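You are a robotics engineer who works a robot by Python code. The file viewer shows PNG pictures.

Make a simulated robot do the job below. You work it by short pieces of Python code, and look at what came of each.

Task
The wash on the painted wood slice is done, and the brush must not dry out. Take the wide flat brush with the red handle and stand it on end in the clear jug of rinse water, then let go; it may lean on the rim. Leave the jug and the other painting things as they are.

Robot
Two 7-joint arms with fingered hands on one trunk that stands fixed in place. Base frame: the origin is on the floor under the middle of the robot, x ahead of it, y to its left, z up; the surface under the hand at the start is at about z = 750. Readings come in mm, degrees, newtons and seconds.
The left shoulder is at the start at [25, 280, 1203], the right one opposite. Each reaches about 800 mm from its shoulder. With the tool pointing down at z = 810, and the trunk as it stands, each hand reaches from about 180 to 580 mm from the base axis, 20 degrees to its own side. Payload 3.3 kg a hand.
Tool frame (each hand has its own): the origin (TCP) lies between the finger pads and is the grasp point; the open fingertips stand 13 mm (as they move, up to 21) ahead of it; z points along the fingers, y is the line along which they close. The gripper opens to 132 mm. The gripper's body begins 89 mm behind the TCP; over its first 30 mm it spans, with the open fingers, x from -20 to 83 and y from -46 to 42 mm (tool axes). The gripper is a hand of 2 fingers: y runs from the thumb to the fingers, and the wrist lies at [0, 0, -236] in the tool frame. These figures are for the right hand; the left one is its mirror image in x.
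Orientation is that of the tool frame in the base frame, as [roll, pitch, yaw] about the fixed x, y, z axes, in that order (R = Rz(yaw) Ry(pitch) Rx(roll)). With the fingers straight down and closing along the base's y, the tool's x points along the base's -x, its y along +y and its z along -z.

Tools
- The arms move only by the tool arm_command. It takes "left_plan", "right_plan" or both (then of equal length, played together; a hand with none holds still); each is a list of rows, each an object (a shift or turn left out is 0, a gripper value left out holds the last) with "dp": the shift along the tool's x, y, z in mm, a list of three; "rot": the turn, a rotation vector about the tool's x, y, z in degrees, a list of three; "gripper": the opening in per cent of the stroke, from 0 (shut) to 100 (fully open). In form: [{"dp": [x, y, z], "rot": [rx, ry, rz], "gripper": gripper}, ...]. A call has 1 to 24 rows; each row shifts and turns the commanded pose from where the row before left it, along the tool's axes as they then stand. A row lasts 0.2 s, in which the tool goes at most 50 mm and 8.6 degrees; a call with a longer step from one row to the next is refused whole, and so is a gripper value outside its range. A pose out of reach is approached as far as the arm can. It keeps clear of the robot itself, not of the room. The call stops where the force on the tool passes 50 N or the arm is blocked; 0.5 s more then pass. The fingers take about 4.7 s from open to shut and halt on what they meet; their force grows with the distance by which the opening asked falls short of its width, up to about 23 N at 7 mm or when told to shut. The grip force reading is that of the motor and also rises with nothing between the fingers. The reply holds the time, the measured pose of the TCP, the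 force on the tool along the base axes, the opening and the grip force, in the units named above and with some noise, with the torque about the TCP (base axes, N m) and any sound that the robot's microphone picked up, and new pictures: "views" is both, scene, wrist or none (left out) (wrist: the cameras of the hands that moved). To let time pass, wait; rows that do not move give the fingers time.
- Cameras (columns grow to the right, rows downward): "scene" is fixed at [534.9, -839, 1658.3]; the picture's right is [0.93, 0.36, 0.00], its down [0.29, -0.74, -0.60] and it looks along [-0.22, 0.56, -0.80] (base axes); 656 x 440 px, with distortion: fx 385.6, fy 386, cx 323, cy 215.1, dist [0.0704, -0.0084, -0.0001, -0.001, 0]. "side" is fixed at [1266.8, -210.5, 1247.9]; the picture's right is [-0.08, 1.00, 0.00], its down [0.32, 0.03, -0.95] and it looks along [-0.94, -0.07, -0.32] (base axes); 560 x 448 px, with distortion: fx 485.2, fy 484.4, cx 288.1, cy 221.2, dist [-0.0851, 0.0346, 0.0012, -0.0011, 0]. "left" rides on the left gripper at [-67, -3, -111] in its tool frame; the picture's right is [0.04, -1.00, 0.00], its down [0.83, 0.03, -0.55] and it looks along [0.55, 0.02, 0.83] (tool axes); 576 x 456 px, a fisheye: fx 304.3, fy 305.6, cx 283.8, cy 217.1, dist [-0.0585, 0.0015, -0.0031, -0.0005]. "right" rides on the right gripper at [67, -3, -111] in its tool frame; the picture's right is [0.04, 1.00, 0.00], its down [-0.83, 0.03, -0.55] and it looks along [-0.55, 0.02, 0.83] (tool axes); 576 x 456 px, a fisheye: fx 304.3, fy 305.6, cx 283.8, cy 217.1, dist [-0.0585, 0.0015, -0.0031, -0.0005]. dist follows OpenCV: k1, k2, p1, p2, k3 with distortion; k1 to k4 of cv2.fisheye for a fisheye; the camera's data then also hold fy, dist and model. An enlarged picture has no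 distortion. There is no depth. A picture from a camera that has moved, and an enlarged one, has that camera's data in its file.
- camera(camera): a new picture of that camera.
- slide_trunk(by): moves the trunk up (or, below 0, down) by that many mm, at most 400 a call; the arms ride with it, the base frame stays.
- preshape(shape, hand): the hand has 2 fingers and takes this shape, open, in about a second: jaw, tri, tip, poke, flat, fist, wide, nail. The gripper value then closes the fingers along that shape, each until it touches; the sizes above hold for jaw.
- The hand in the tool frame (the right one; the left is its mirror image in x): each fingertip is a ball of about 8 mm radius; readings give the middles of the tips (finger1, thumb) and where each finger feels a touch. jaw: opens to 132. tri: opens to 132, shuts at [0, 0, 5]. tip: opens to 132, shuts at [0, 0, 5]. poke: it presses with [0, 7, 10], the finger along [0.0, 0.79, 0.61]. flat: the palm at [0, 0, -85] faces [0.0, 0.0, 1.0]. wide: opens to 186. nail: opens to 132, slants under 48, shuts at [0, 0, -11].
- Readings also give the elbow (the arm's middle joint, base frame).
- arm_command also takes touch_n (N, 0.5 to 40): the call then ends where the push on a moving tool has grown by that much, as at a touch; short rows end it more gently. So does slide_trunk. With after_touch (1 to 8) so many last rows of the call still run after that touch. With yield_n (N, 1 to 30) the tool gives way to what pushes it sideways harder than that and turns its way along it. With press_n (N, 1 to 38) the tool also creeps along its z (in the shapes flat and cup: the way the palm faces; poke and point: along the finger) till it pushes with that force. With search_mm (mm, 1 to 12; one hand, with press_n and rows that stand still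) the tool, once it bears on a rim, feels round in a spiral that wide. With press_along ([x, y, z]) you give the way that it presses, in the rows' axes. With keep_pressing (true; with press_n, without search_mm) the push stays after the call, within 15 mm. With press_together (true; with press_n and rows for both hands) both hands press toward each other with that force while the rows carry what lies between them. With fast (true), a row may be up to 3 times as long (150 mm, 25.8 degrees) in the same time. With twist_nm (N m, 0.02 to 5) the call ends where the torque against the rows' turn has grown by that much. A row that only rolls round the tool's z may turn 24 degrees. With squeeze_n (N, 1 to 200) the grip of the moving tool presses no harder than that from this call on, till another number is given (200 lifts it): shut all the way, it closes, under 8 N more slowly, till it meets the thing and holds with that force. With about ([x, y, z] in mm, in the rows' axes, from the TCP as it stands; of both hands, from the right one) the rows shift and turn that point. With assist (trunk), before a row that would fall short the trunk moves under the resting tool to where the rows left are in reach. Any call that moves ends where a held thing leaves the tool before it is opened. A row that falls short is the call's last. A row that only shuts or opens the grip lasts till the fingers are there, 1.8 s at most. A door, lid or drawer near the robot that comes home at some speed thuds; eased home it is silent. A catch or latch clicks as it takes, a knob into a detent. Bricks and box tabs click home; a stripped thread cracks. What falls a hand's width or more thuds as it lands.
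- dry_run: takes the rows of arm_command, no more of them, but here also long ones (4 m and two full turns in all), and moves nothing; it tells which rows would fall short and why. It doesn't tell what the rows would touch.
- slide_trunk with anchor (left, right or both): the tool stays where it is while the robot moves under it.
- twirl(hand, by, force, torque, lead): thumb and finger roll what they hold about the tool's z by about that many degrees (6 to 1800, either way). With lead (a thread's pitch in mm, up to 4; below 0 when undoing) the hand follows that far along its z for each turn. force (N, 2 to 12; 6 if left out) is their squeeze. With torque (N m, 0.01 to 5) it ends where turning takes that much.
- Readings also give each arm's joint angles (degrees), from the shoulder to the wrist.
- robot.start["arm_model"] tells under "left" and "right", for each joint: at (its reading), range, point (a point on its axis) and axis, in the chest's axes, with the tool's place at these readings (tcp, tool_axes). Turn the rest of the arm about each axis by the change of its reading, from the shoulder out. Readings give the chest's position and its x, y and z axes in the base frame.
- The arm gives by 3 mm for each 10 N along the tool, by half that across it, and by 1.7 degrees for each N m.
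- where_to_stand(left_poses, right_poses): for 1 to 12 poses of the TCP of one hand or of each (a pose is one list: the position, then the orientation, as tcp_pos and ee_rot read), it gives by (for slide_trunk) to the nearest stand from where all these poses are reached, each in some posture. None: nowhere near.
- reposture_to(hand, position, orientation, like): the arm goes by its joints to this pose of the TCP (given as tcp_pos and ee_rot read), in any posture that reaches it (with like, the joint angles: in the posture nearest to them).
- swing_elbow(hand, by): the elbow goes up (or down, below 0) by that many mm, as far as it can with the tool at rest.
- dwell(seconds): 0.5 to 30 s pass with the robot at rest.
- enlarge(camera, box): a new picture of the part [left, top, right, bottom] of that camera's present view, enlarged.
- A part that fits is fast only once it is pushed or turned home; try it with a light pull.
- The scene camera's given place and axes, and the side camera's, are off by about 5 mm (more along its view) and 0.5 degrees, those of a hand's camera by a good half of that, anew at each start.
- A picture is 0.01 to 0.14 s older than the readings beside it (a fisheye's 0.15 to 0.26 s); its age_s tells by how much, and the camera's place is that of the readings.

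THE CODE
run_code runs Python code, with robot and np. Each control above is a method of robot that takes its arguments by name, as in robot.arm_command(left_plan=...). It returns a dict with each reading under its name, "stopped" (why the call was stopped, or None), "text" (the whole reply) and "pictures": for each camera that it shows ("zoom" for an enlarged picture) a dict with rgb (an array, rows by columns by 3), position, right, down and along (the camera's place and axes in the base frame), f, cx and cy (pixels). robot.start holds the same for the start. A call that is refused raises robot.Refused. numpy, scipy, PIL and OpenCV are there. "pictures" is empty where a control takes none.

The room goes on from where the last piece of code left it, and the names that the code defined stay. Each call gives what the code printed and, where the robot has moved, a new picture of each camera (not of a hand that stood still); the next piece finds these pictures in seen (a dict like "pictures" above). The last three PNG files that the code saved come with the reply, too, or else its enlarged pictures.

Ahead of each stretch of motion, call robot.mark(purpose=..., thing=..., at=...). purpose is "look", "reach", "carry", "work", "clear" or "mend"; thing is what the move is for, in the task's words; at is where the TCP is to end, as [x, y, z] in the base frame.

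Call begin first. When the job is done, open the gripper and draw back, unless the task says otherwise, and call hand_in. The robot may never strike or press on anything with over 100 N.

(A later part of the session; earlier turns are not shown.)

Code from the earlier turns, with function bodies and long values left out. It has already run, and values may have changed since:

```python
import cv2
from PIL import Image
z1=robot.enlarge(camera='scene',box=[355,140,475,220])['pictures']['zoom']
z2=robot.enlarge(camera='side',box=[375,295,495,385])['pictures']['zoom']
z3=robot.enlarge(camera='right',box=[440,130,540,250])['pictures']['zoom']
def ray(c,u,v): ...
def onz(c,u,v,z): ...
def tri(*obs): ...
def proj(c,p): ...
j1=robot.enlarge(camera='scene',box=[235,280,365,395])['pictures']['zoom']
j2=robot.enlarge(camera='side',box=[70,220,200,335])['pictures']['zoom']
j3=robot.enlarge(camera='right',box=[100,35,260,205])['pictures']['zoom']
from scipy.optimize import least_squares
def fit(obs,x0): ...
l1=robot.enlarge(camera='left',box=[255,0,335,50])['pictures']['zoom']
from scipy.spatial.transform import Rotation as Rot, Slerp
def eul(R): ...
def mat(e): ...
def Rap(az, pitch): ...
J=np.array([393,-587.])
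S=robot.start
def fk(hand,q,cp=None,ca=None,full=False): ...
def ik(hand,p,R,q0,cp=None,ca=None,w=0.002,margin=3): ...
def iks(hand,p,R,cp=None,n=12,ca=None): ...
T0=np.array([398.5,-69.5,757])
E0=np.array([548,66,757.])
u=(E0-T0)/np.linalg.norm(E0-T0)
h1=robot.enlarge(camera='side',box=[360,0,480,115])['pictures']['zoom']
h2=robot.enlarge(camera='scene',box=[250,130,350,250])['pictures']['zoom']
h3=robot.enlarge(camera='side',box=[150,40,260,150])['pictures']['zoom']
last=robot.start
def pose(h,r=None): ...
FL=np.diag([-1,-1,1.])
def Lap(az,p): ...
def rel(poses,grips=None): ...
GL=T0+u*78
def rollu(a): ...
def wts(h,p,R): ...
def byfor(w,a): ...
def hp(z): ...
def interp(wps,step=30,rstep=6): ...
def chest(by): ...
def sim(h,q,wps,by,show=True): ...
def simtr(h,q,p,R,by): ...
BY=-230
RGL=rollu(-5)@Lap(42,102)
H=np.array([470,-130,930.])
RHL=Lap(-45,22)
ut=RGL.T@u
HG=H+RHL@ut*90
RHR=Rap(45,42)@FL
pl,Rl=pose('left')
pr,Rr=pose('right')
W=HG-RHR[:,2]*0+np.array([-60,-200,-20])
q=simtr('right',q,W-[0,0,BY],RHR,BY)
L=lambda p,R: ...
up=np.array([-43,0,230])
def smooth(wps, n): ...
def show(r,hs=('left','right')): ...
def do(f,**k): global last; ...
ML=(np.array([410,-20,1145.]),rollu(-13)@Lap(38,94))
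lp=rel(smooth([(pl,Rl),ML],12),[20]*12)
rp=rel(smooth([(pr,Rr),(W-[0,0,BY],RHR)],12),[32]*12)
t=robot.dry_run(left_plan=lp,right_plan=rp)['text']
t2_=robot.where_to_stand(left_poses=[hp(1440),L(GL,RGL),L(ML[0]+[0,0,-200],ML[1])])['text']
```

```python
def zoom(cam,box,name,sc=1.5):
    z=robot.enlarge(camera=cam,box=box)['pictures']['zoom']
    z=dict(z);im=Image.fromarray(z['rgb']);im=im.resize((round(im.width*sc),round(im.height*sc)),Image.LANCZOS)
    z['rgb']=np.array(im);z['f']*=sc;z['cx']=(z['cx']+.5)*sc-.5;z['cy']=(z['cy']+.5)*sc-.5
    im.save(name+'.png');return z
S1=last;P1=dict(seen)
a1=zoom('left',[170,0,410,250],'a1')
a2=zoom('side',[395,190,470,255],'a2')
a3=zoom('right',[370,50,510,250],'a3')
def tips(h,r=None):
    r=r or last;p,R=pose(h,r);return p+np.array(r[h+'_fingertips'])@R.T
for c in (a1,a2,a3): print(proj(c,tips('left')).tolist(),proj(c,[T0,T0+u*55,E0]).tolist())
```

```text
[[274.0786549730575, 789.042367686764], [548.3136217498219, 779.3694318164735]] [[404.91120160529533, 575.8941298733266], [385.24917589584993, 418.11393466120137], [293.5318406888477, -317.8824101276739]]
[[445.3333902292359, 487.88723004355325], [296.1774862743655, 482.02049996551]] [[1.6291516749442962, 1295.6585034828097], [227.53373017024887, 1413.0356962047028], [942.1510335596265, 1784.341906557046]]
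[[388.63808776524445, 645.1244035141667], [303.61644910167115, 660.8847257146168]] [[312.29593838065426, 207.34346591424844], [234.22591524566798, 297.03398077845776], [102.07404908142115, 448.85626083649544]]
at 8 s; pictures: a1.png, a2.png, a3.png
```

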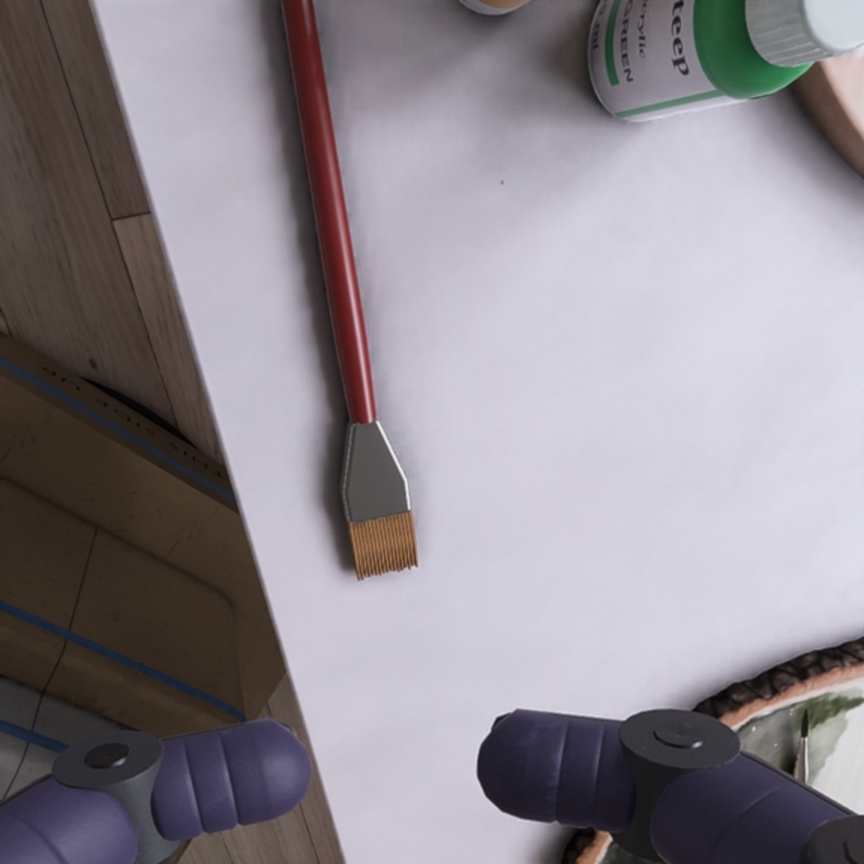

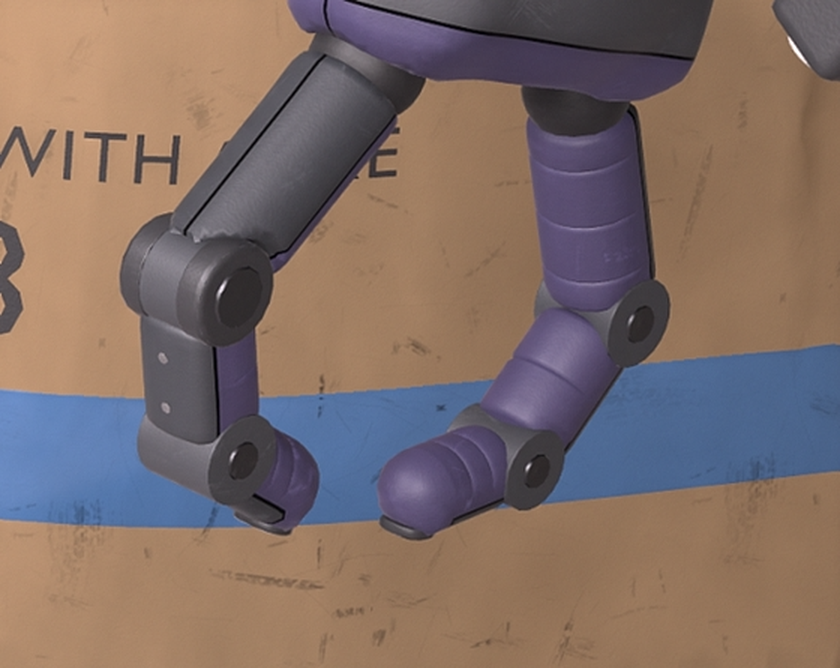

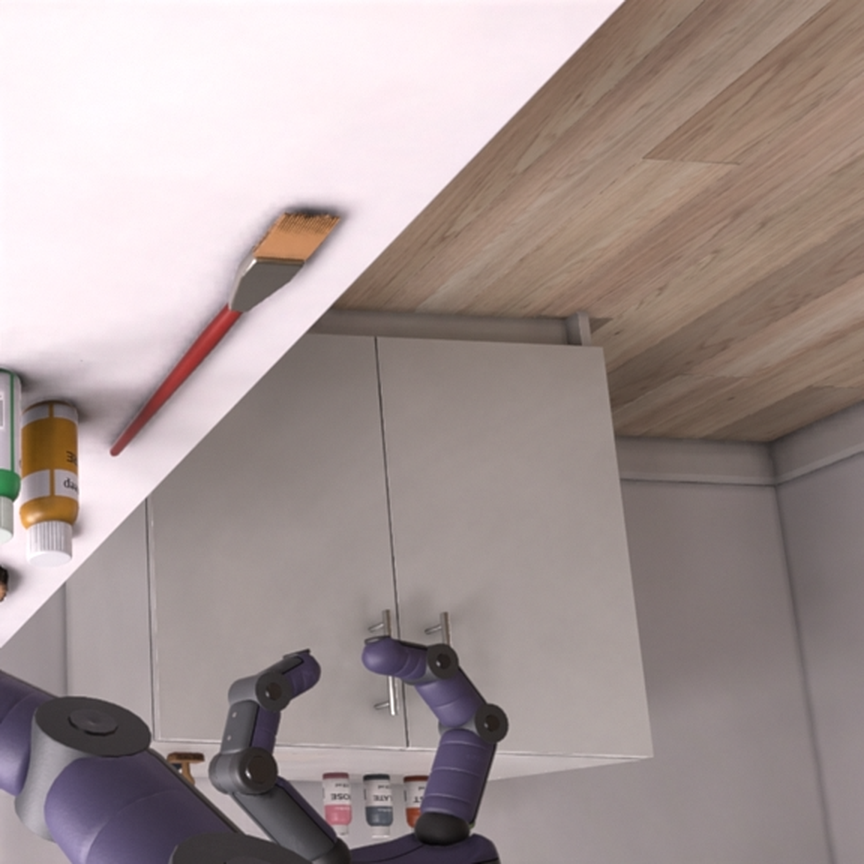

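```python
OBS=[] # (camname, cam, label or xyz, u, v)
def add(n,c,**k):
    for l,(a,b) in k.items(): OBS.append((n,c,l,a,b))
add('scene',z1,A=(73,266),B=(90,296),N=(171,251),gc=(423,226),yc=(424,154))
add('side',z2,A=(87,103),B=(54,121),N=(170,163),E=(486,319),gc=(215,134),yc=(350,127))
add('right',z3,A=(195,150),B=(150,178),N=(204,235),E=(271,384),gc=(177,485),yc=(266,475))
add('left',l1,A=(311,285),B=(380,198),N=(185,30))
add('left',a1,A=(358,580),B=(418,567),N=(363,424))
add('right',a3,A=(341,217),B=(284,212),N=(233,308),E=(113,454),yc=(49,558))
add('scene',j1,sp=(445,297),hd=(168,103),nc=(65,178),pt=(102,160))
add('side',j2,sp=(200,192),hd=(388,63),nc=(329,78))
add('right',j3,sp=(330,545),hd=(332,172),nc=(212,50),pt=(371,37))
KN=[] # known points: (camname, cam, xyz, u, v, sigma mm)
tl0=tips('left',S);tr0=tips('right',S);tl1=tips('left',S1);tr1=tips('right',S1)
KN+=[('side',h1,tl0[1],126,389,2),('side',h1,tl0[0],406,391.5,2),('side',h3,tr0[1],140,387.5,2),('side',h3,tr0[0],433,392,2),
 ('scene',h2,tr0[1],526/2,790/2,2),('scene',h2,tr0[0],765/2,342/2,2),
 ('left',a1,tl1[0],260,771,.4),('left',a1,tl1[1],529,763,.4),('side',a2,tl1[0],422,488,2),('side',a2,tl1[1],276,484,2),
 ('right',a3,tl1[0],379,657,2.5),('right',a3,tl1[1],302,670,2.5),
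 ('right',P1['right'],tr1[0],341,203,.7),('right',P1['right'],tr1[1],212,200,.7)]
NM=['scene','side','left','right']
def corr(c,x):
    B=np.stack([c['right'],c['down'],c['along']],1);B2=B@cv2.Rodrigues(np.radians(x[3:6]))[0]
    d=dict(c);d['position']=np.array(c['position'])+B@x[:3];d['right'],d['down'],d['along']=B2.T
    return d
def ba():
    global CX,PT
    labs=sorted({o[2] for o in OBS})
    x0=np.r_[np.zeros(24),np.concatenate([tri(*[(o[1],o[3],o[4]) for o in OBS if o[2]==l])[0] for l in labs])]
    def res(x):
        r=[x[:24]/np.r_[[4,4,6,.4,.4,.4]*2,[2.5,2.5,3,.3,.3,.3]*2]]
        for n,c,l,a,b in OBS:
            i=NM.index(n);o,d=ray(corr(c,x[6*i:6*i+6]),a,b);j=24+3*labs.index(l)
            r.append(np.cross(x[j:j+3]-o,d)/(1 if i<2 else 0.8+np.linalg.norm(x[j:j+3]-o)/300))
        for n,c,p,a,b,s in KN:
            i=NM.index(n);o,d=ray(corr(c,x[6*i:6*i+6]),a,b);r.append(np.cross(p-o,d)/s)
        return np.concatenate(r)
    r=least_squares(res,x0,loss='soft_l1')
    CX={n:r.x[6*i:6*i+6] for i,n in enumerate(NM)};PT={l:r.x[24+3*i:27+3*i] for i,l in enumerate(labs)}
    print(CX);print(PT);print(np.linalg.norm(r.fun[24:].reshape(-1,3),axis=1))
ba()
C=lambda n,c:corr(c,CX[n])
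print([onz(C('left',a1),a,b,PT['N'][2]) for a,b in ((363,424),(340,260),(298,0),(324,260),(356,257),(350,415),(376,412))])
for pitch in (95,100,105,110):
  for ro in (0,3,6,9):
    R=rollu(-ro)@Lap(42,pitch)
    print(pitch,ro,robot.dry_run(left_plan=rel([pose('left'),(GL+[0,0,35],R),(GL,R)]))['text'].split('\n')[0])
```

```text
{'scene': array([ 4.4, -3.8,  3.5, -0.5,  0. , -0.1]), 'side': array([-0.6,  0.6, -2.5,  0.1,  0.3, -0.2]), 'left': array([ 2.5,  3.2, -2.4,  0.3,  0. , -0.2]), 'right': array([ 3. ,  0.1, -0.4,  0.5, -0. , -0.4])}
{'A': array([388.4, -59. , 755.7]), 'B': array([404.1, -75.8, 755. ]), 'E': array([540.4,  70.3, 755.6]), 'N': array([436.8, -30. , 756.3]), 'gc': array([562.1, -42.8, 842.5]), 'hd': array([ 287.8, -564. ,  872.7]), 'nc': array([ 246.8, -615.6,  846.5]), 'pt': array([ 230.9, -573.1,  759.4]), 'sp': array([ 465.9, -601.3,  869.4]), 'yc': array([552.5,   7.3, 842.2])}
[0.4 0.2 0.7 0.2 0.3 0.2 0.2 0.7 0.  0.1 0.1 0.4 0.7 0.8 0.3 0.5 0.5 0.5
 0.4 0.4 0.4 0.1 1.4 0.5 0.5 0.5 0.3 0.4 4.6 0.2 0.9 0.1 1.  0.1 0.7 2.4
 0.3 0.6 0.3 1.2 0.7 0.3 1.  0.9 0.2 0.4 0.1 0.5 0.4 0.4 0.8 1.4 0.8]
[array([434.4, -29.7, 756.3]), array([468.3,   1.1, 756.3]), array([508.5,  39.5, 756.3]), array([465.6,   5. , 756.3]), array([471.7,  -2.4, 756.3]), array([434.3, -24.6, 756.3]), array([439.8, -31.4, 756.3])]
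95 0 left hand would fall short: row 1, 2 (row 1: the arm would meet the robot's body; short by 60.0 mm and 6.0 degrees; the last pose is in reach with the trunk moved by -250.0 mm; with assist the robot looks for a place from which the rows are in reach)
95 3 left hand would fall short: row 1, 2 (row 1: the arm would meet the robot's body; short by 38.0 mm and 3.0 degrees; the last pose is in reach with the trunk moved by -250.0 mm; with assist the robot looks for a place from which the rows are in reach)
95 6 every row is in reach
95 9 every row is in reach
100 0 left hand would fall short: row 1, 2 (row 1: the arm would meet the robot's body; short by 54.0 mm and 6.0 degrees; the last pose is in reach with the trunk moved by -250.0 mm; with assist the robot looks for a place from which the rows are in reach)
100 3 left hand would fall short: row 1, 2 (row 1: the arm would meet the robot's body; short by 27.0 mm and 2.0 degrees; the last pose is in reach with the trunk moved by -200.0 mm; with assist the robot looks for a place from which the rows are in reach)
100 6 every row is in reach
100 9 every row is in reach
105 0 left hand would fall short: row 1, 2 (row 1: the arm would meet the robot's body; short by 49.0 mm and 6.0 degrees; the last pose is in reach with the trunk moved by -200.0 mm; with assist the robot looks for a place from which the rows are in reach)
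105 3 every row is in reach
105 6 every row is in reach
105 9 every row is in reach
110 0 every row is in reach
110 3 every row is in reach
110 6 every row is in reach
110 9 every row is in reach
at 8 s; pictures: scene, side
```

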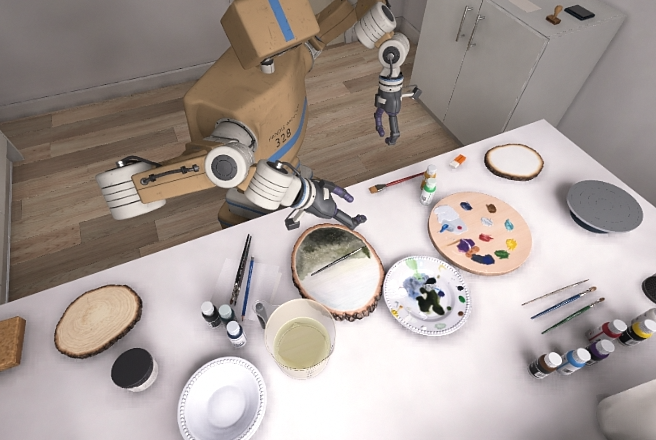

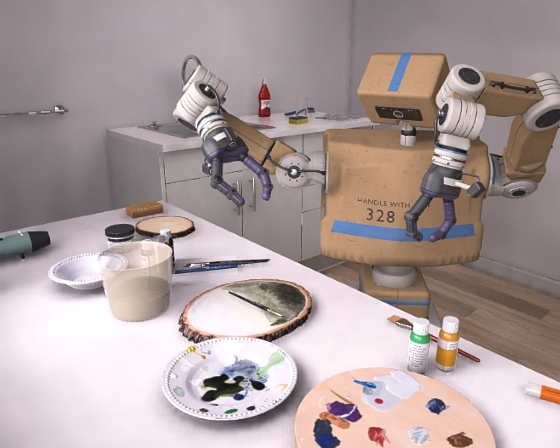

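```python
T0=np.array([395.5,-67.2,755.]);E0=np.array([540.0,70.3,755.]);u=(E0-T0)/np.linalg.norm(E0-T0);AZ=np.degrees(np.arctan2(u[1],u[0]));print(AZ)
def tcp_for(mid,R): return mid-R@np.array([0,-0.7,-11.])
mid=T0+u*82;mid[2]=760
for pitch,ro in ((95,4),(95,5),(98,3),(98,4),(100,2),(100,3),(100,4),(103,2),(103,3)):
    R=rollu(-ro)@Lap(AZ,pitch);R1=rollu(-ro-1.5)@Lap(AZ,pitch)
    print(pitch,ro,robot.dry_run(left_plan=rel([pose('left'),(tcp_for(mid+[0,0,25],R1),R1),(tcp_for(mid,R),R)]))['text'][:90])
RGL=rollu(-3.5)@Lap(AZ,101);R1=rollu(-5)@Lap(AZ,101)
lp=rel(smooth([pose('left'),(tcp_for(mid+[0,0,25],R1),R1)],8),[17]*8)
t=robot.dry_run(left_plan=lp+rel([(tcp_for(mid+[0,0,25],R1),R1),(tcp_for(mid,RGL),RGL)]))['text'];print(t)
if t.startswith('every row'):
    robot.mark(purpose='reach',thing='wide flat brush with the red handle',at=[float(x) for x in tcp_for(mid,RGL)])
    show(do(robot.arm_command,left_plan=lp),['left']);print(tcp_for(mid+[0,0,25],R1),eul(R1))
    b1=zoom('left',[150,20,420,320],'b1');b2=zoom('scene',[360,150,435,210],'b2');b3=zoom('right',[370,50,460,150],'b3')
```

```text
43.57805634155759
95 4 every row is in reach
left fingertips at the last pose, as now bent (base frame): [[441.0,
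95 5 every row is in reach
left fingertips at the last pose, as now bent (base frame): [[441.0,
98 3 every row is in reach
left fingertips at the last pose, as now bent (base frame): [[441.0,
98 4 every row is in reach
left fingertips at the last pose, as now bent (base frame): [[441.0,
100 2 left hand would fall short: row 2 (row 2: the arm would meet the robot's body; short by 3.
100 3 every row is in reach
left fingertips at the last pose, as now bent (base frame): [[441.0,
100 4 every row is in reach
left fingertips at the last pose, as now bent (base frame): [[441.0,
103 2 every row is in reach
left fingertips at the last pose, as now bent (base frame): [[441.0,
103 3 every row is in reach
left fingertips at the last pose, as now bent (base frame): [[441.0,
every row is in reach
left fingertips at the last pose, as now bent (base frame): [[441.0, 5.0, 759.0], [471.0, -26.0, 761.0]]
stopped None t 10.0 chest [32.9, -1.9, 976.9]
left [454.0, -12.9, 775.2] [-174.8, -10.8, -137.4] F [0.4, 0.0, 0.1] w 22.0 gf 0.0 [[-0.7, 19.3, -11.2], [0.4, -20.1, -11.3]] [123.1, -11.8, -115.8, 58.2, -64.2, 44.4, -60.0] []
[453.6 -12.3 774.2] [-174.9  -11.  -137.4]
at 10 s; pictures: scene, left, side, b1.png, b2.png, b3.png
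```

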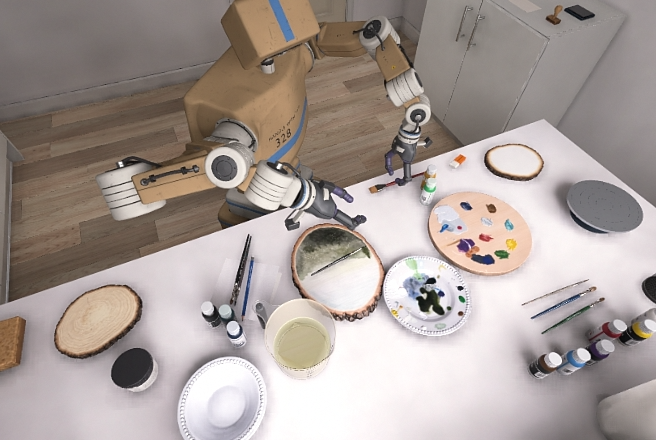

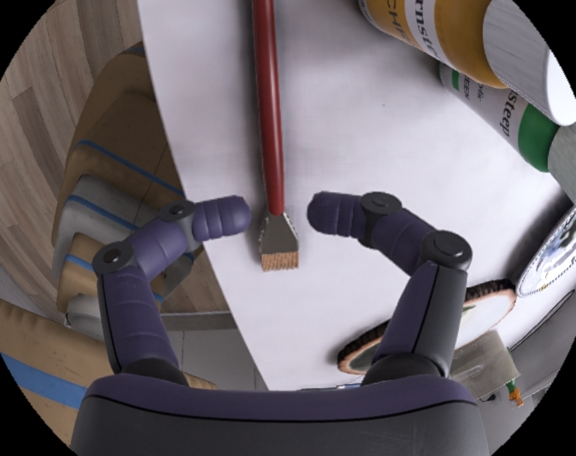

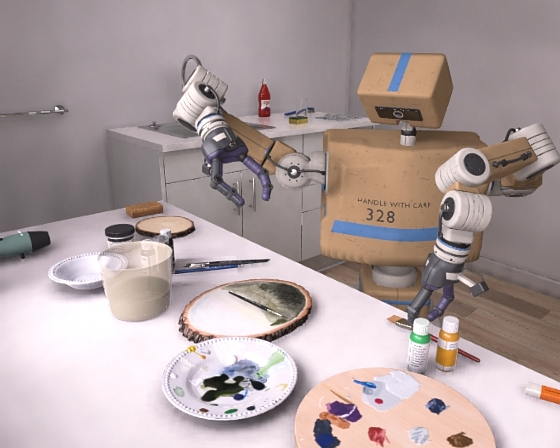

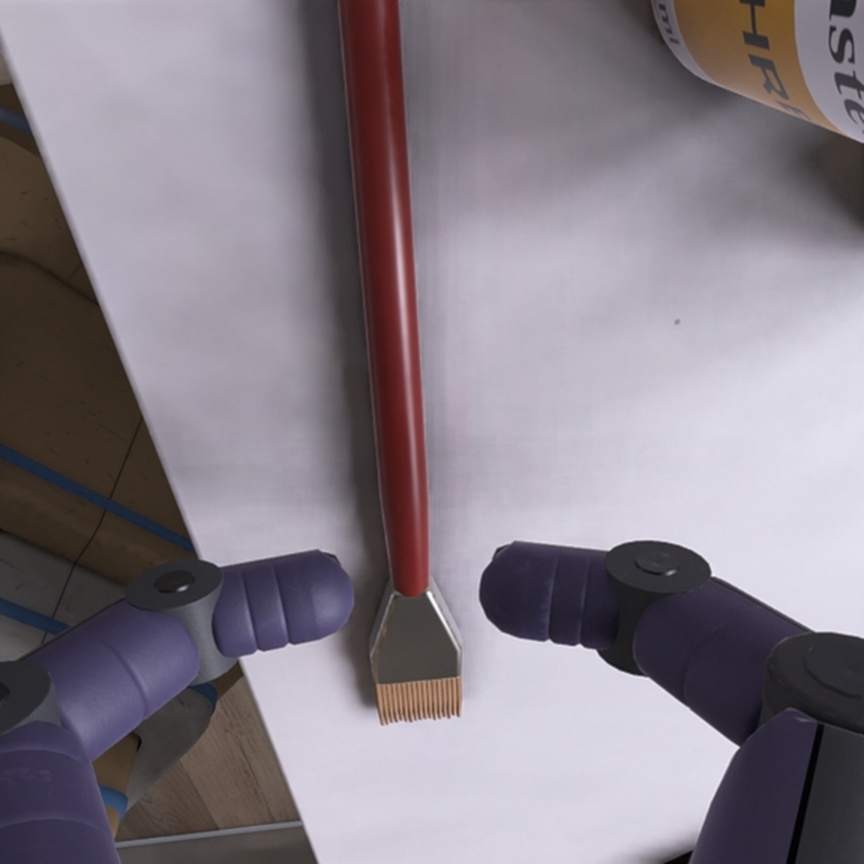

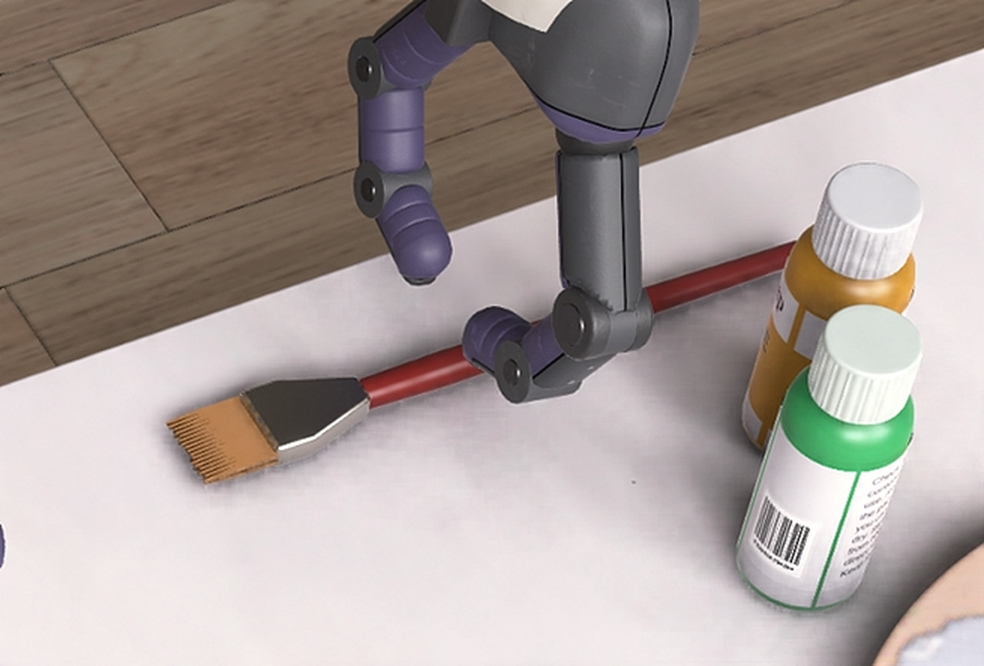

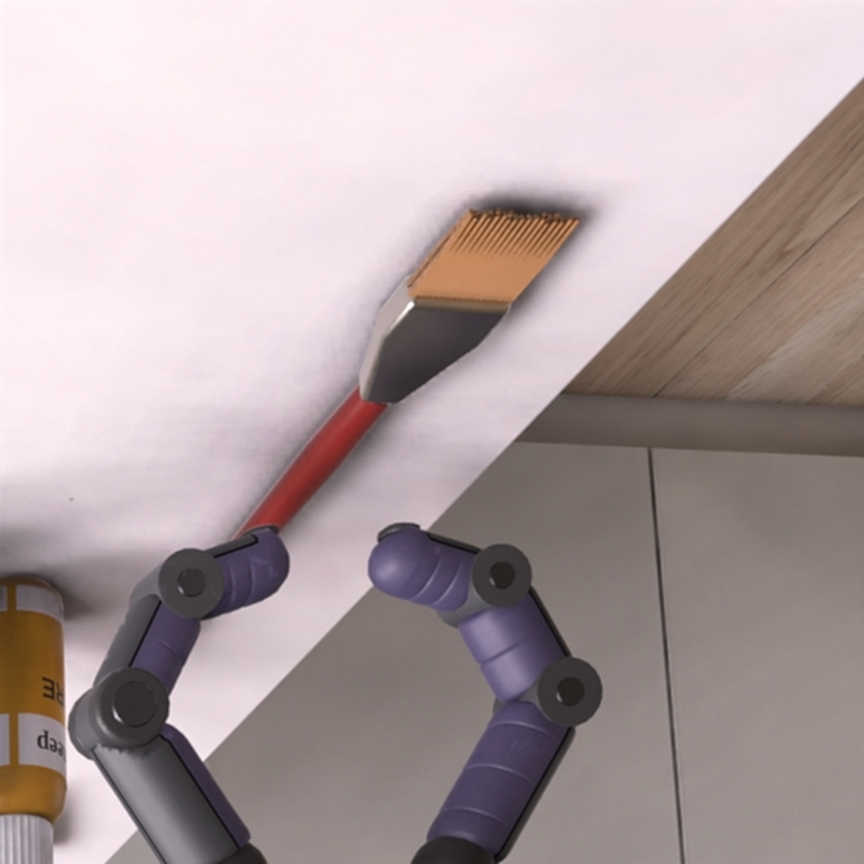

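```python
n_=np.array([u[1],-u[0],0]);sd=lambda p:np.array([(p-T0)@u,(p-T0)@n_,p[2]])
tl2=tips('left')
add('left',b1,A=(381,725),B=(462,716),N=(411,591))
KN+=[('left',b1,tl2[0],308,595,.5),('left',b1,tl2[1],526,591,.5),('scene',b2,tl2[0],422,248,1.5),('scene',b2,tl2[1],493,337,1.5),('right',b3,tl2[0],403,564,1.5),('right',b3,tl2[1],254,565,1.5)]
ba()
hp_=[sd(onz(C('left',b1),a,b,755.5)) for a,b in ((410,580),(403,480),(389,280),(370,0),(379,480),(427,480),(362,280),(417,280))]
print(hp_,[sd(t) for t in tl2],[sd(PT[k]) for k in 'ABNE'])
```

```text
{'scene': array([ 3.9, -3.5,  3. , -0.5,  0.1, -0.1]), 'side': array([-0.4,  0.5, -3. ,  0. ,  0.2, -0.2]), 'left': array([ 2.2,  3.4, -3. ,  0.3,  0. , -0.1]), 'right': array([ 3. , -0.1, -0.3,  0.4, -0. , -0.4])}
{'A': array([388.9, -58.6, 755.7]), 'B': array([404.8, -75.6, 755.1]), 'E': array([540.9,  70.5, 755.8]), 'N': array([437.2, -29.7, 756.6]), 'gc': array([562.8, -42.7, 842.8]), 'hd': array([ 288. , -563.9,  872.5]), 'nc': array([ 247.1, -615.5,  846.3]), 'pt': array([ 231.3, -573.1,  759.5]), 'sp': array([ 466.2, -601.3,  869.3]), 'yc': array([553.1,   7.5, 842.6])}
[0.6 0.2 0.7 0.2 0.2 0.4 0.3 0.9 0.  0.1 0.1 0.3 0.7 0.7 0.3 0.5 0.5 0.6
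 0.5 0.4 0.6 0.5 1.6 0.5 0.4 0.5 0.2 0.3 4.7 0.1 0.9 0.1 1.1 0.1 0.7 2.4
 0.3 0.6 0.2 0.3 0.5 0.7 1.2 0.6 0.3 1.  0.9 0.2 1.1 0.6 0.5 0.5 0.5 0.8
 1.4 0.8 1.4 1.6 0.8 0.3 0.1 0.2]
[array([ 57.8,   0.9, 755.5]), array([ 86. ,   1. , 755.5]), array([126. ,   1.1, 755.5]), array([161.4,   1.3, 755.5]), array([ 86.5,  -4. , 755.5]), array([ 85.5,   6. , 755.5]), array([126.3,  -3.4, 755.5]), array([125.7,   5.8, 755.5])] [array([ 82.6, -19.2, 784.3]), array([ 81.5,  20. , 788.1])] [array([  1.1, -10.7, 755.7]), array([  0.9,  12.5, 755.1]), array([ 56. ,   1.6, 756.6]), array([200.3,   0.4, 755.8])]
at 10 s; pictures: none, as the robot has not moved
```

```python
mid=T0+u*82+n_*0.8;mid[2]=764.5
lp=rel(interp([pose('left'),(tcp_for(mid,RGL),RGL)],step=8)+[(tcp_for(mid-[0,0,k],RGL),RGL) for k in (1.5,3,4.5,6,7.5)])
print(robot.dry_run(left_plan=lp)['text'])
show(do(robot.arm_command,left_plan=lp,touch_n=2),['left']);print([sd(t) for t in tips('left')])
if last['stopped'] and 'touch' in last['stopped'] and tips('left')[:,2].mean()<764:
    show(do(robot.arm_command,left_plan=[{'gripper':0}]*3,squeeze_n=5,press_n=3),['left']);print([sd(t) for t in tips('left')]);print(last['text'])
b1=zoom('left',[200,130,360,290],'b1');b2=zoom('scene',[360,150,435,210],'b2');b3=zoom('right',[380,50,450,130],'b3')
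```

```text
every row is in reach
left fingertips at the last pose, as now bent (base frame): [[443.0, 3.0, 755.0], [470.0, -25.0, 757.0]]
stopped stopped in row 8 (left hand): the force on the tool changed by as much as was asked; the commanded pose now lies on the row's line, as far along as the tool got t 12.4 chest [32.1, -2.8, 976.1]
left [453.9, -11.5, 748.2] [-176.7, -11.0, -137.0] F [-0.2, -0.7, 0.1] w 21.9 gf 0.1 [[-0.7, 19.3, -11.2], [0.4, -20.1, -11.3]] [120.0, -14.2, -119.1, 54.8, -63.2, 45.6, -60.9] []
[array([ 83.5, -20. , 758. ]), array([ 82.5,  19.3, 760.5])]
at 12 s; pictures: scene, left, side, b1.png, b2.png, b3.png
```

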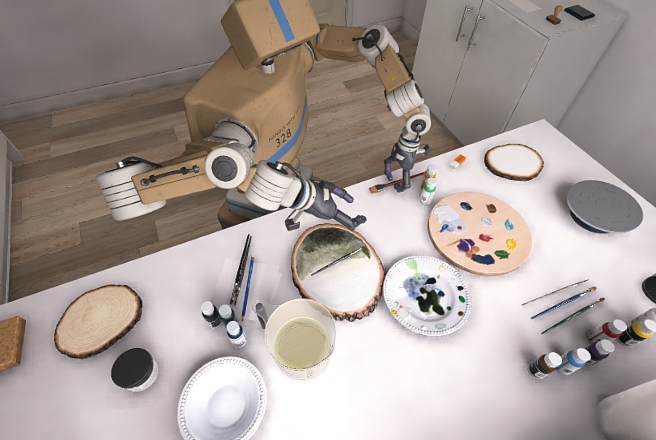

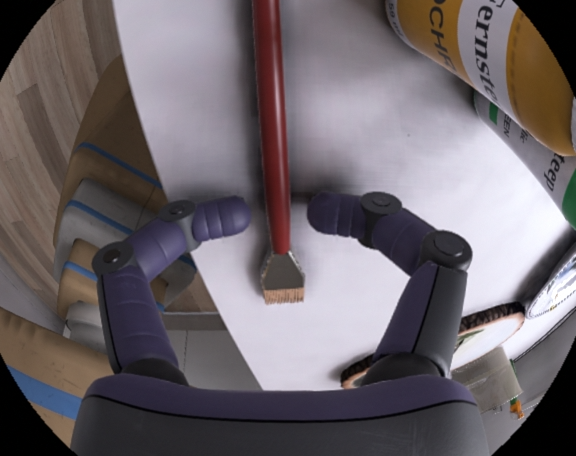

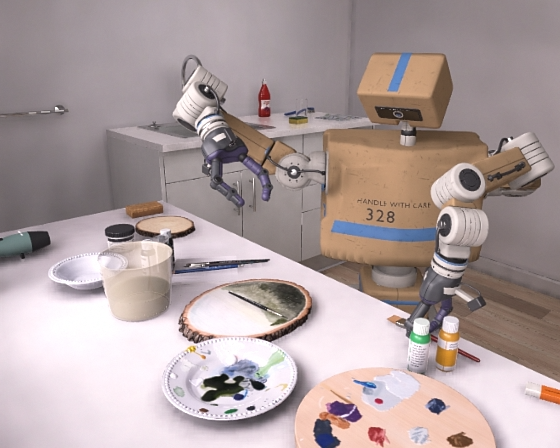

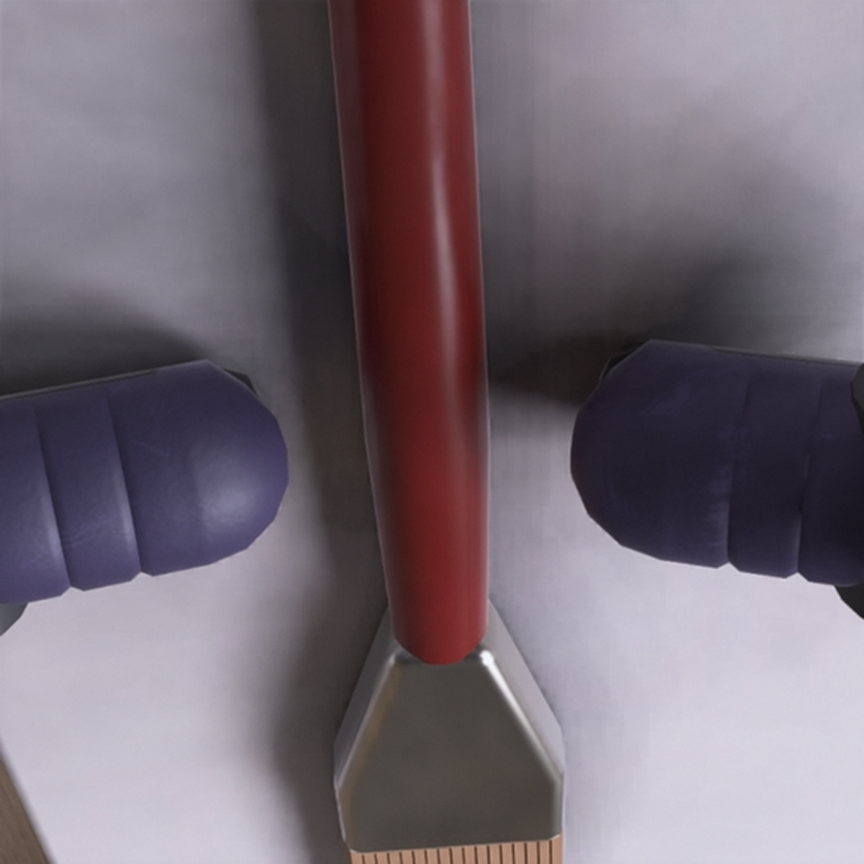

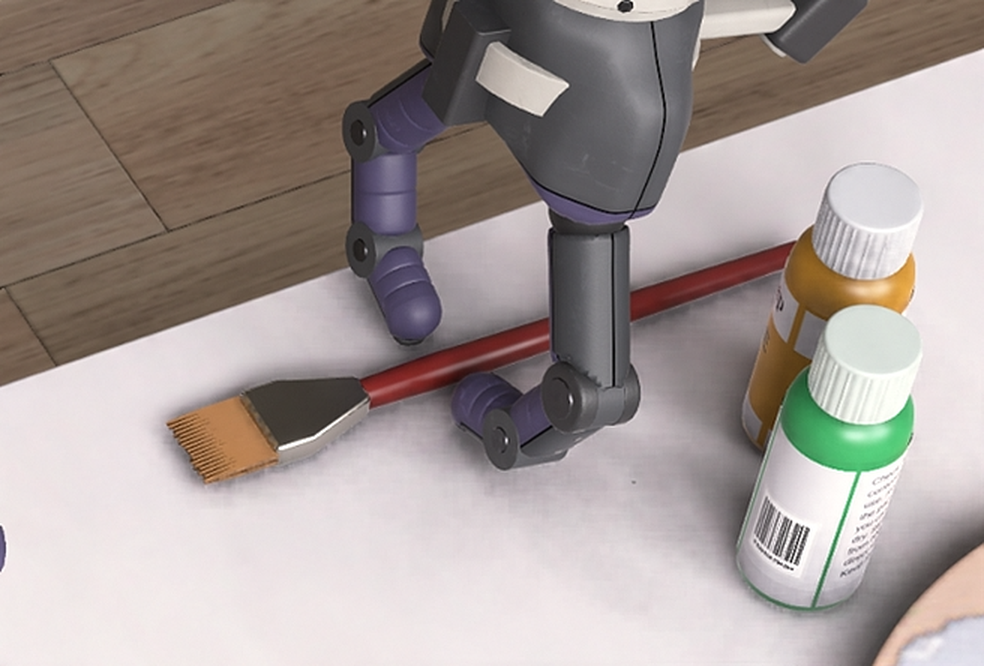

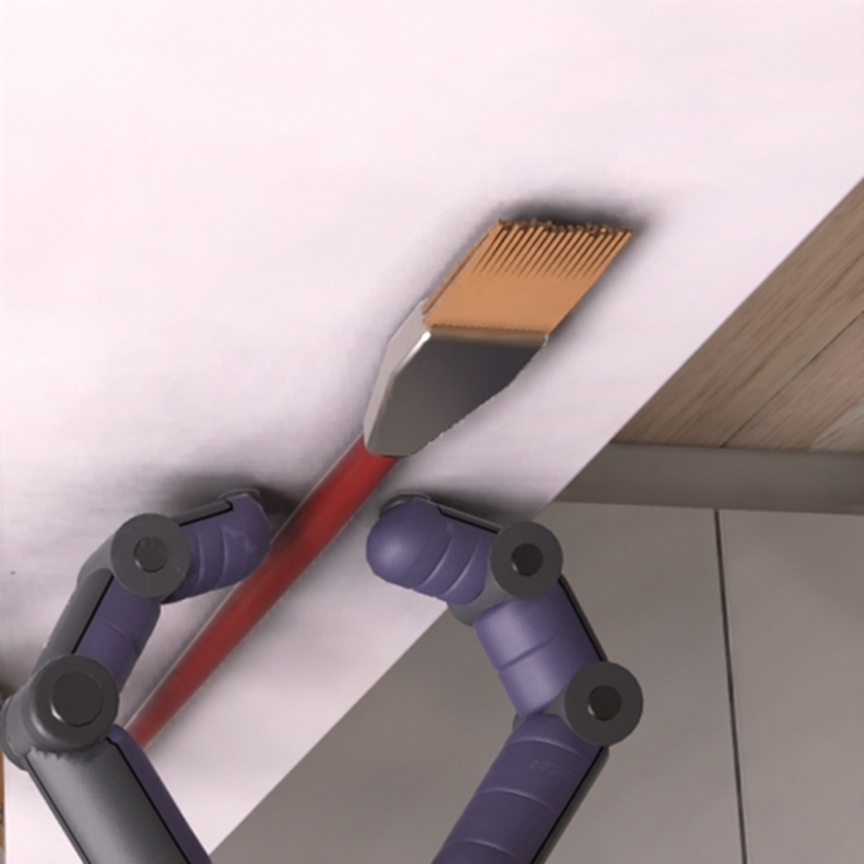

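```python
show(do(robot.arm_command,left_plan=[{'gripper':0}]*3,squeeze_n=5,press_n=3),['left']);print([sd(t) for t in tips('left')]);print(last['text'])
b1=zoom('left',[200,130,360,290],'b1');b2=zoom('scene',[360,150,435,210],'b2');b3=zoom('right',[380,50,450,130],'b3')
```

```text
stopped None t 14.6 chest [31.7, -2.7, 976.2]
left [454.6, -12.2, 748.3] [-176.7, -11.0, -137.0] F [-0.8, 0.9, 3.7] w 5.8 gf 4.8 [[-0.4, 9.2, -12.2], [-0.2, -12.1, -12.5]] [119.8, -14.4, -119.3, 54.5, -63.0, 45.6, -60.9] [('left_touch', [[-2.1, 5.4, -7.8], [0.6, -4.9, -11.5]])]
[array([ 83.4,  -9. , 759.7]), array([ 83.3,  12.3, 761.2])]
clock: 14.6
left_tcp_pos: [454.6, -12.2, 748.3]
left_ee_rot: [-176.7, -11.0, -137.0]
left_contact_force: [-0.8, 0.9, 3.7]
left_mean force: [0.43, 0.56, 3.63]
left_wrist_torque: [-0.01, 0.0, 0.03]
left_gripper_width: 5.8
left_finger_force: 4.8
left_shape: nail
left_fingertips: [[-0.4, 9.2, -12.2], [-0.2, -12.1, -12.5]]
left_touch: [[-2.1, 5.4, -7.8], [0.6, -4.9, -11.5]]
left_joint angles: [119.8, -14.4, -119.3, 54.5, -63.0, 45.6, -60.9]
left_elbow: [307.8, 186.1, 1067.9]
right_tcp_pos: [420.8, -340.2, 1004.4]
right_ee_rot: [179.8, 48.1, -135.2]
right_contact_force: [-0.7, 0.7, -0.1]
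right_mean force: [0.17, 0.22, 0.08]
right_wrist_torque: [0.01, 0.0, 0.0]
right_gripper_width: 42.8
right_finger_force: 0.1
right_shape: jaw
right_fingertips: [[0.6, 29.6, 5.2], [-0.2, -30.1, 4.6]]
right_joint angles: [17.7, 118.8, 19.2, 110.5, -44.5, 42.8, 15.3]
right_elbow: [48.3, -532.5, 1125.6]
left joints allow a turn about the tool's z of: [100.0, -70.0]
trunk travel left (down, up): [-258.0, 502.0]
chest position: [31.7, -2.7, 976.2]
chest axes: [[0.99, 0.0003, -0.1411], [0.0, 1.0, 0.0022], [0.1411, -0.0021, 0.99]]
at 15 s; pictures: scene, left, side, b1.png, b2.png, b3.png
```

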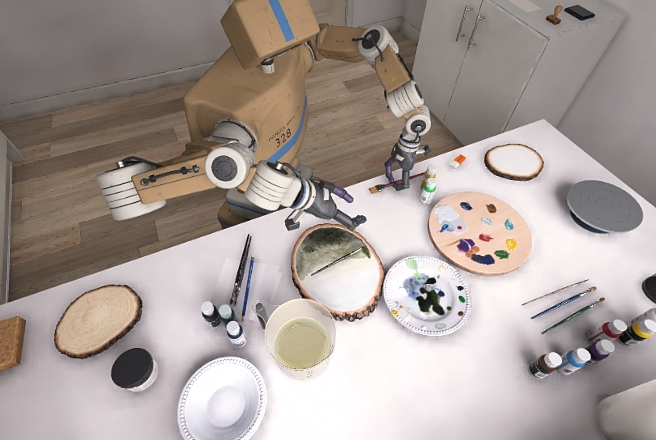

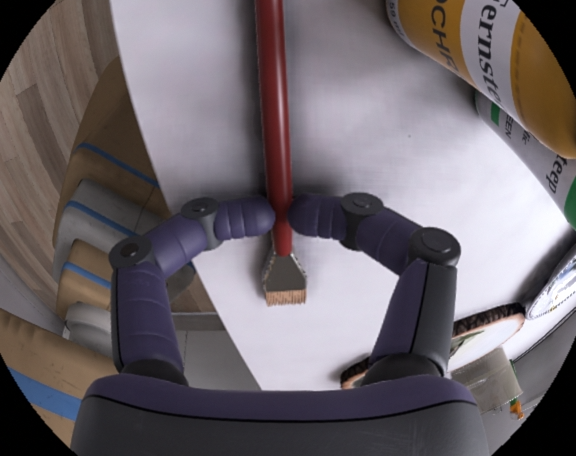

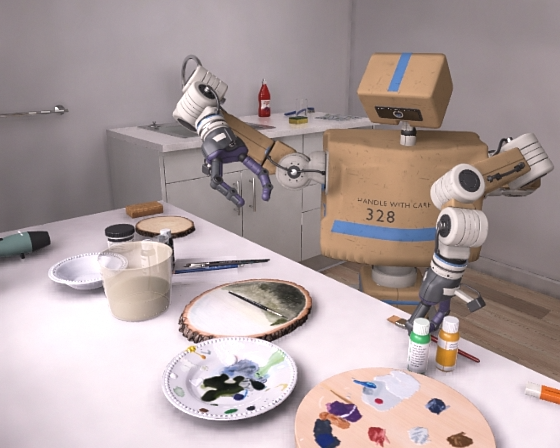

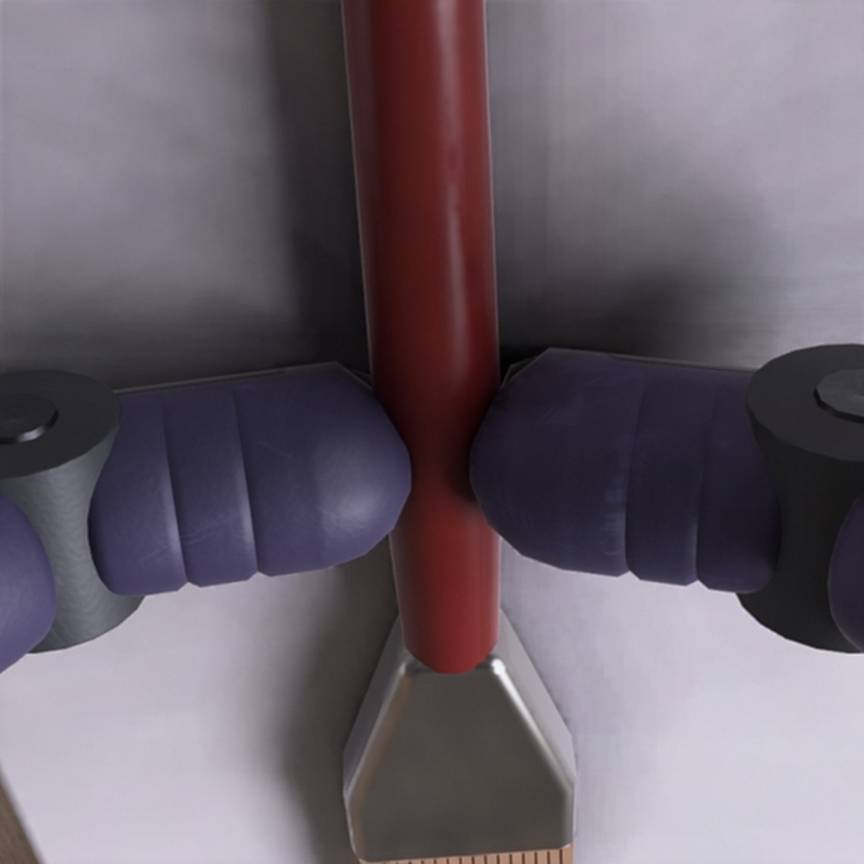

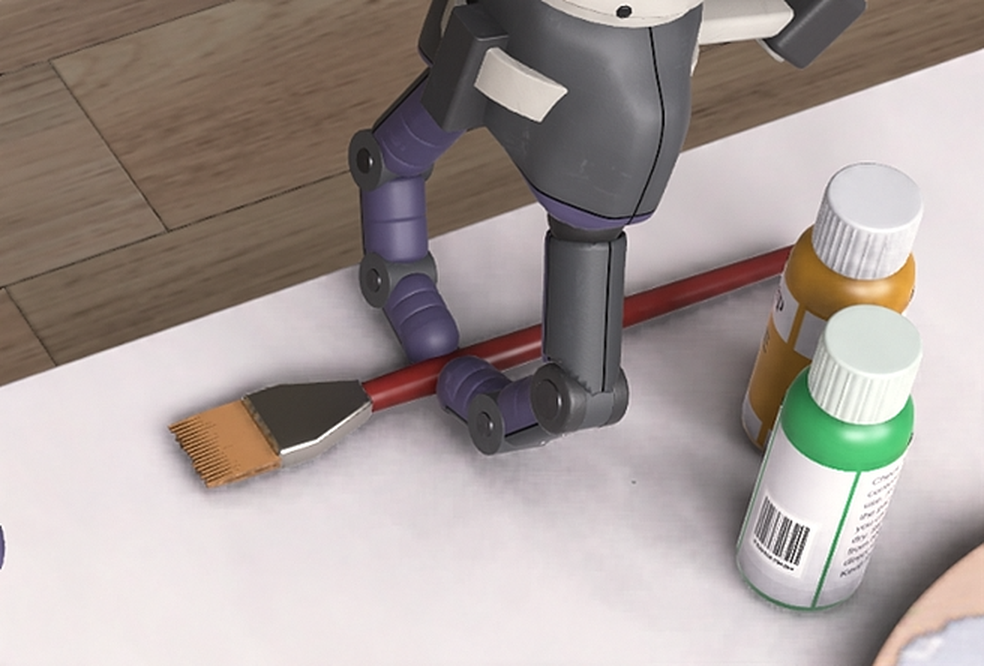

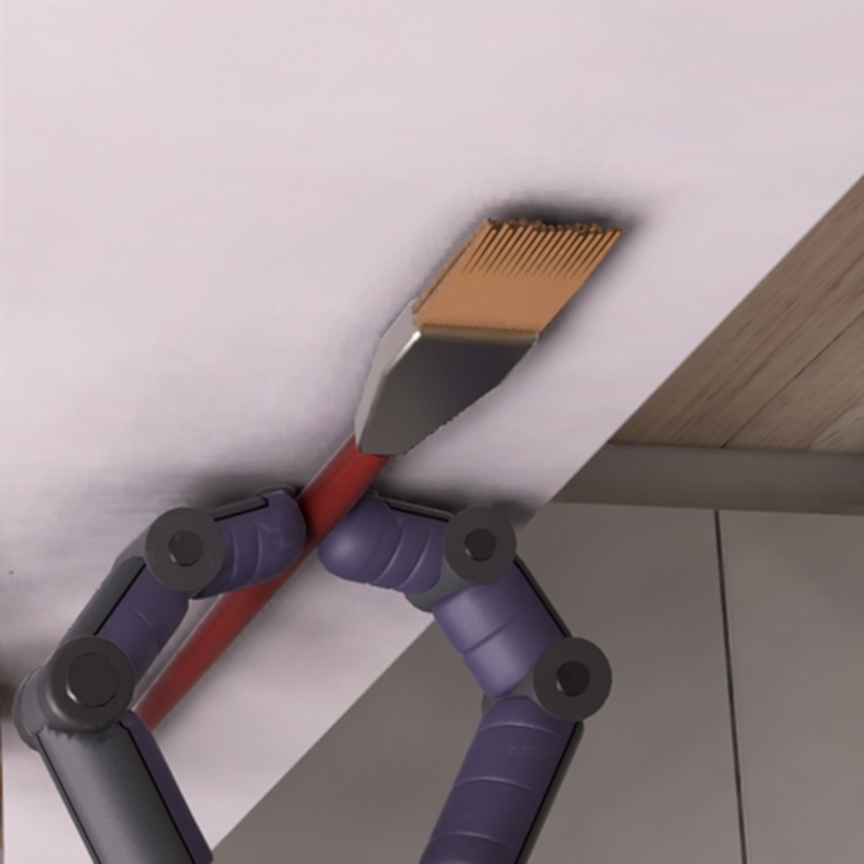

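```python
pg,Rg=pose('left');ut=Rg.T@u
ps=[(pg,Rg)]+[(pg+[0,0,8*k],rollu(-0.6*k)@Rg) for k in range(1,5)]
lp=rel(ps);t=robot.dry_run(left_plan=lp)['text'];print(t)
if t.startswith('every row'):
    robot.mark(purpose='carry',thing='wide flat brush with the red handle',at=[470,-130,930])
    show(do(robot.arm_command,left_plan=lp),['left'])
    b1=zoom('left',[200,130,360,290],'b1');b2=zoom('side',[380,280,490,370],'b2');b3=zoom('right',[370,50,460,150],'b3')
```

```text
every row is in reach
left fingertips at the last pose, as now bent (base frame): [[449.0, -4.0, 789.0], [464.0, -19.0, 791.0]]
stopped None t 15.9 chest [32.0, -2.8, 976.1]
left [453.7, -12.4, 778.7] [-174.3, -11.2, -137.4] F [0.4, -0.4, -0.4] w 4.7 gf 5.1 [[0.6, 8.2, -10.7], [-0.2, -12.1, -12.5]] [123.4, -10.8, -114.9, 59.3, -64.3, 43.9, -59.8] [('left_touch', [[-0.1, 3.0, -11.2], [-0.1, -4.9, -11.2]])]
at 16 s; pictures: scene, left, side, b1.png, b2.png, b3.png
```

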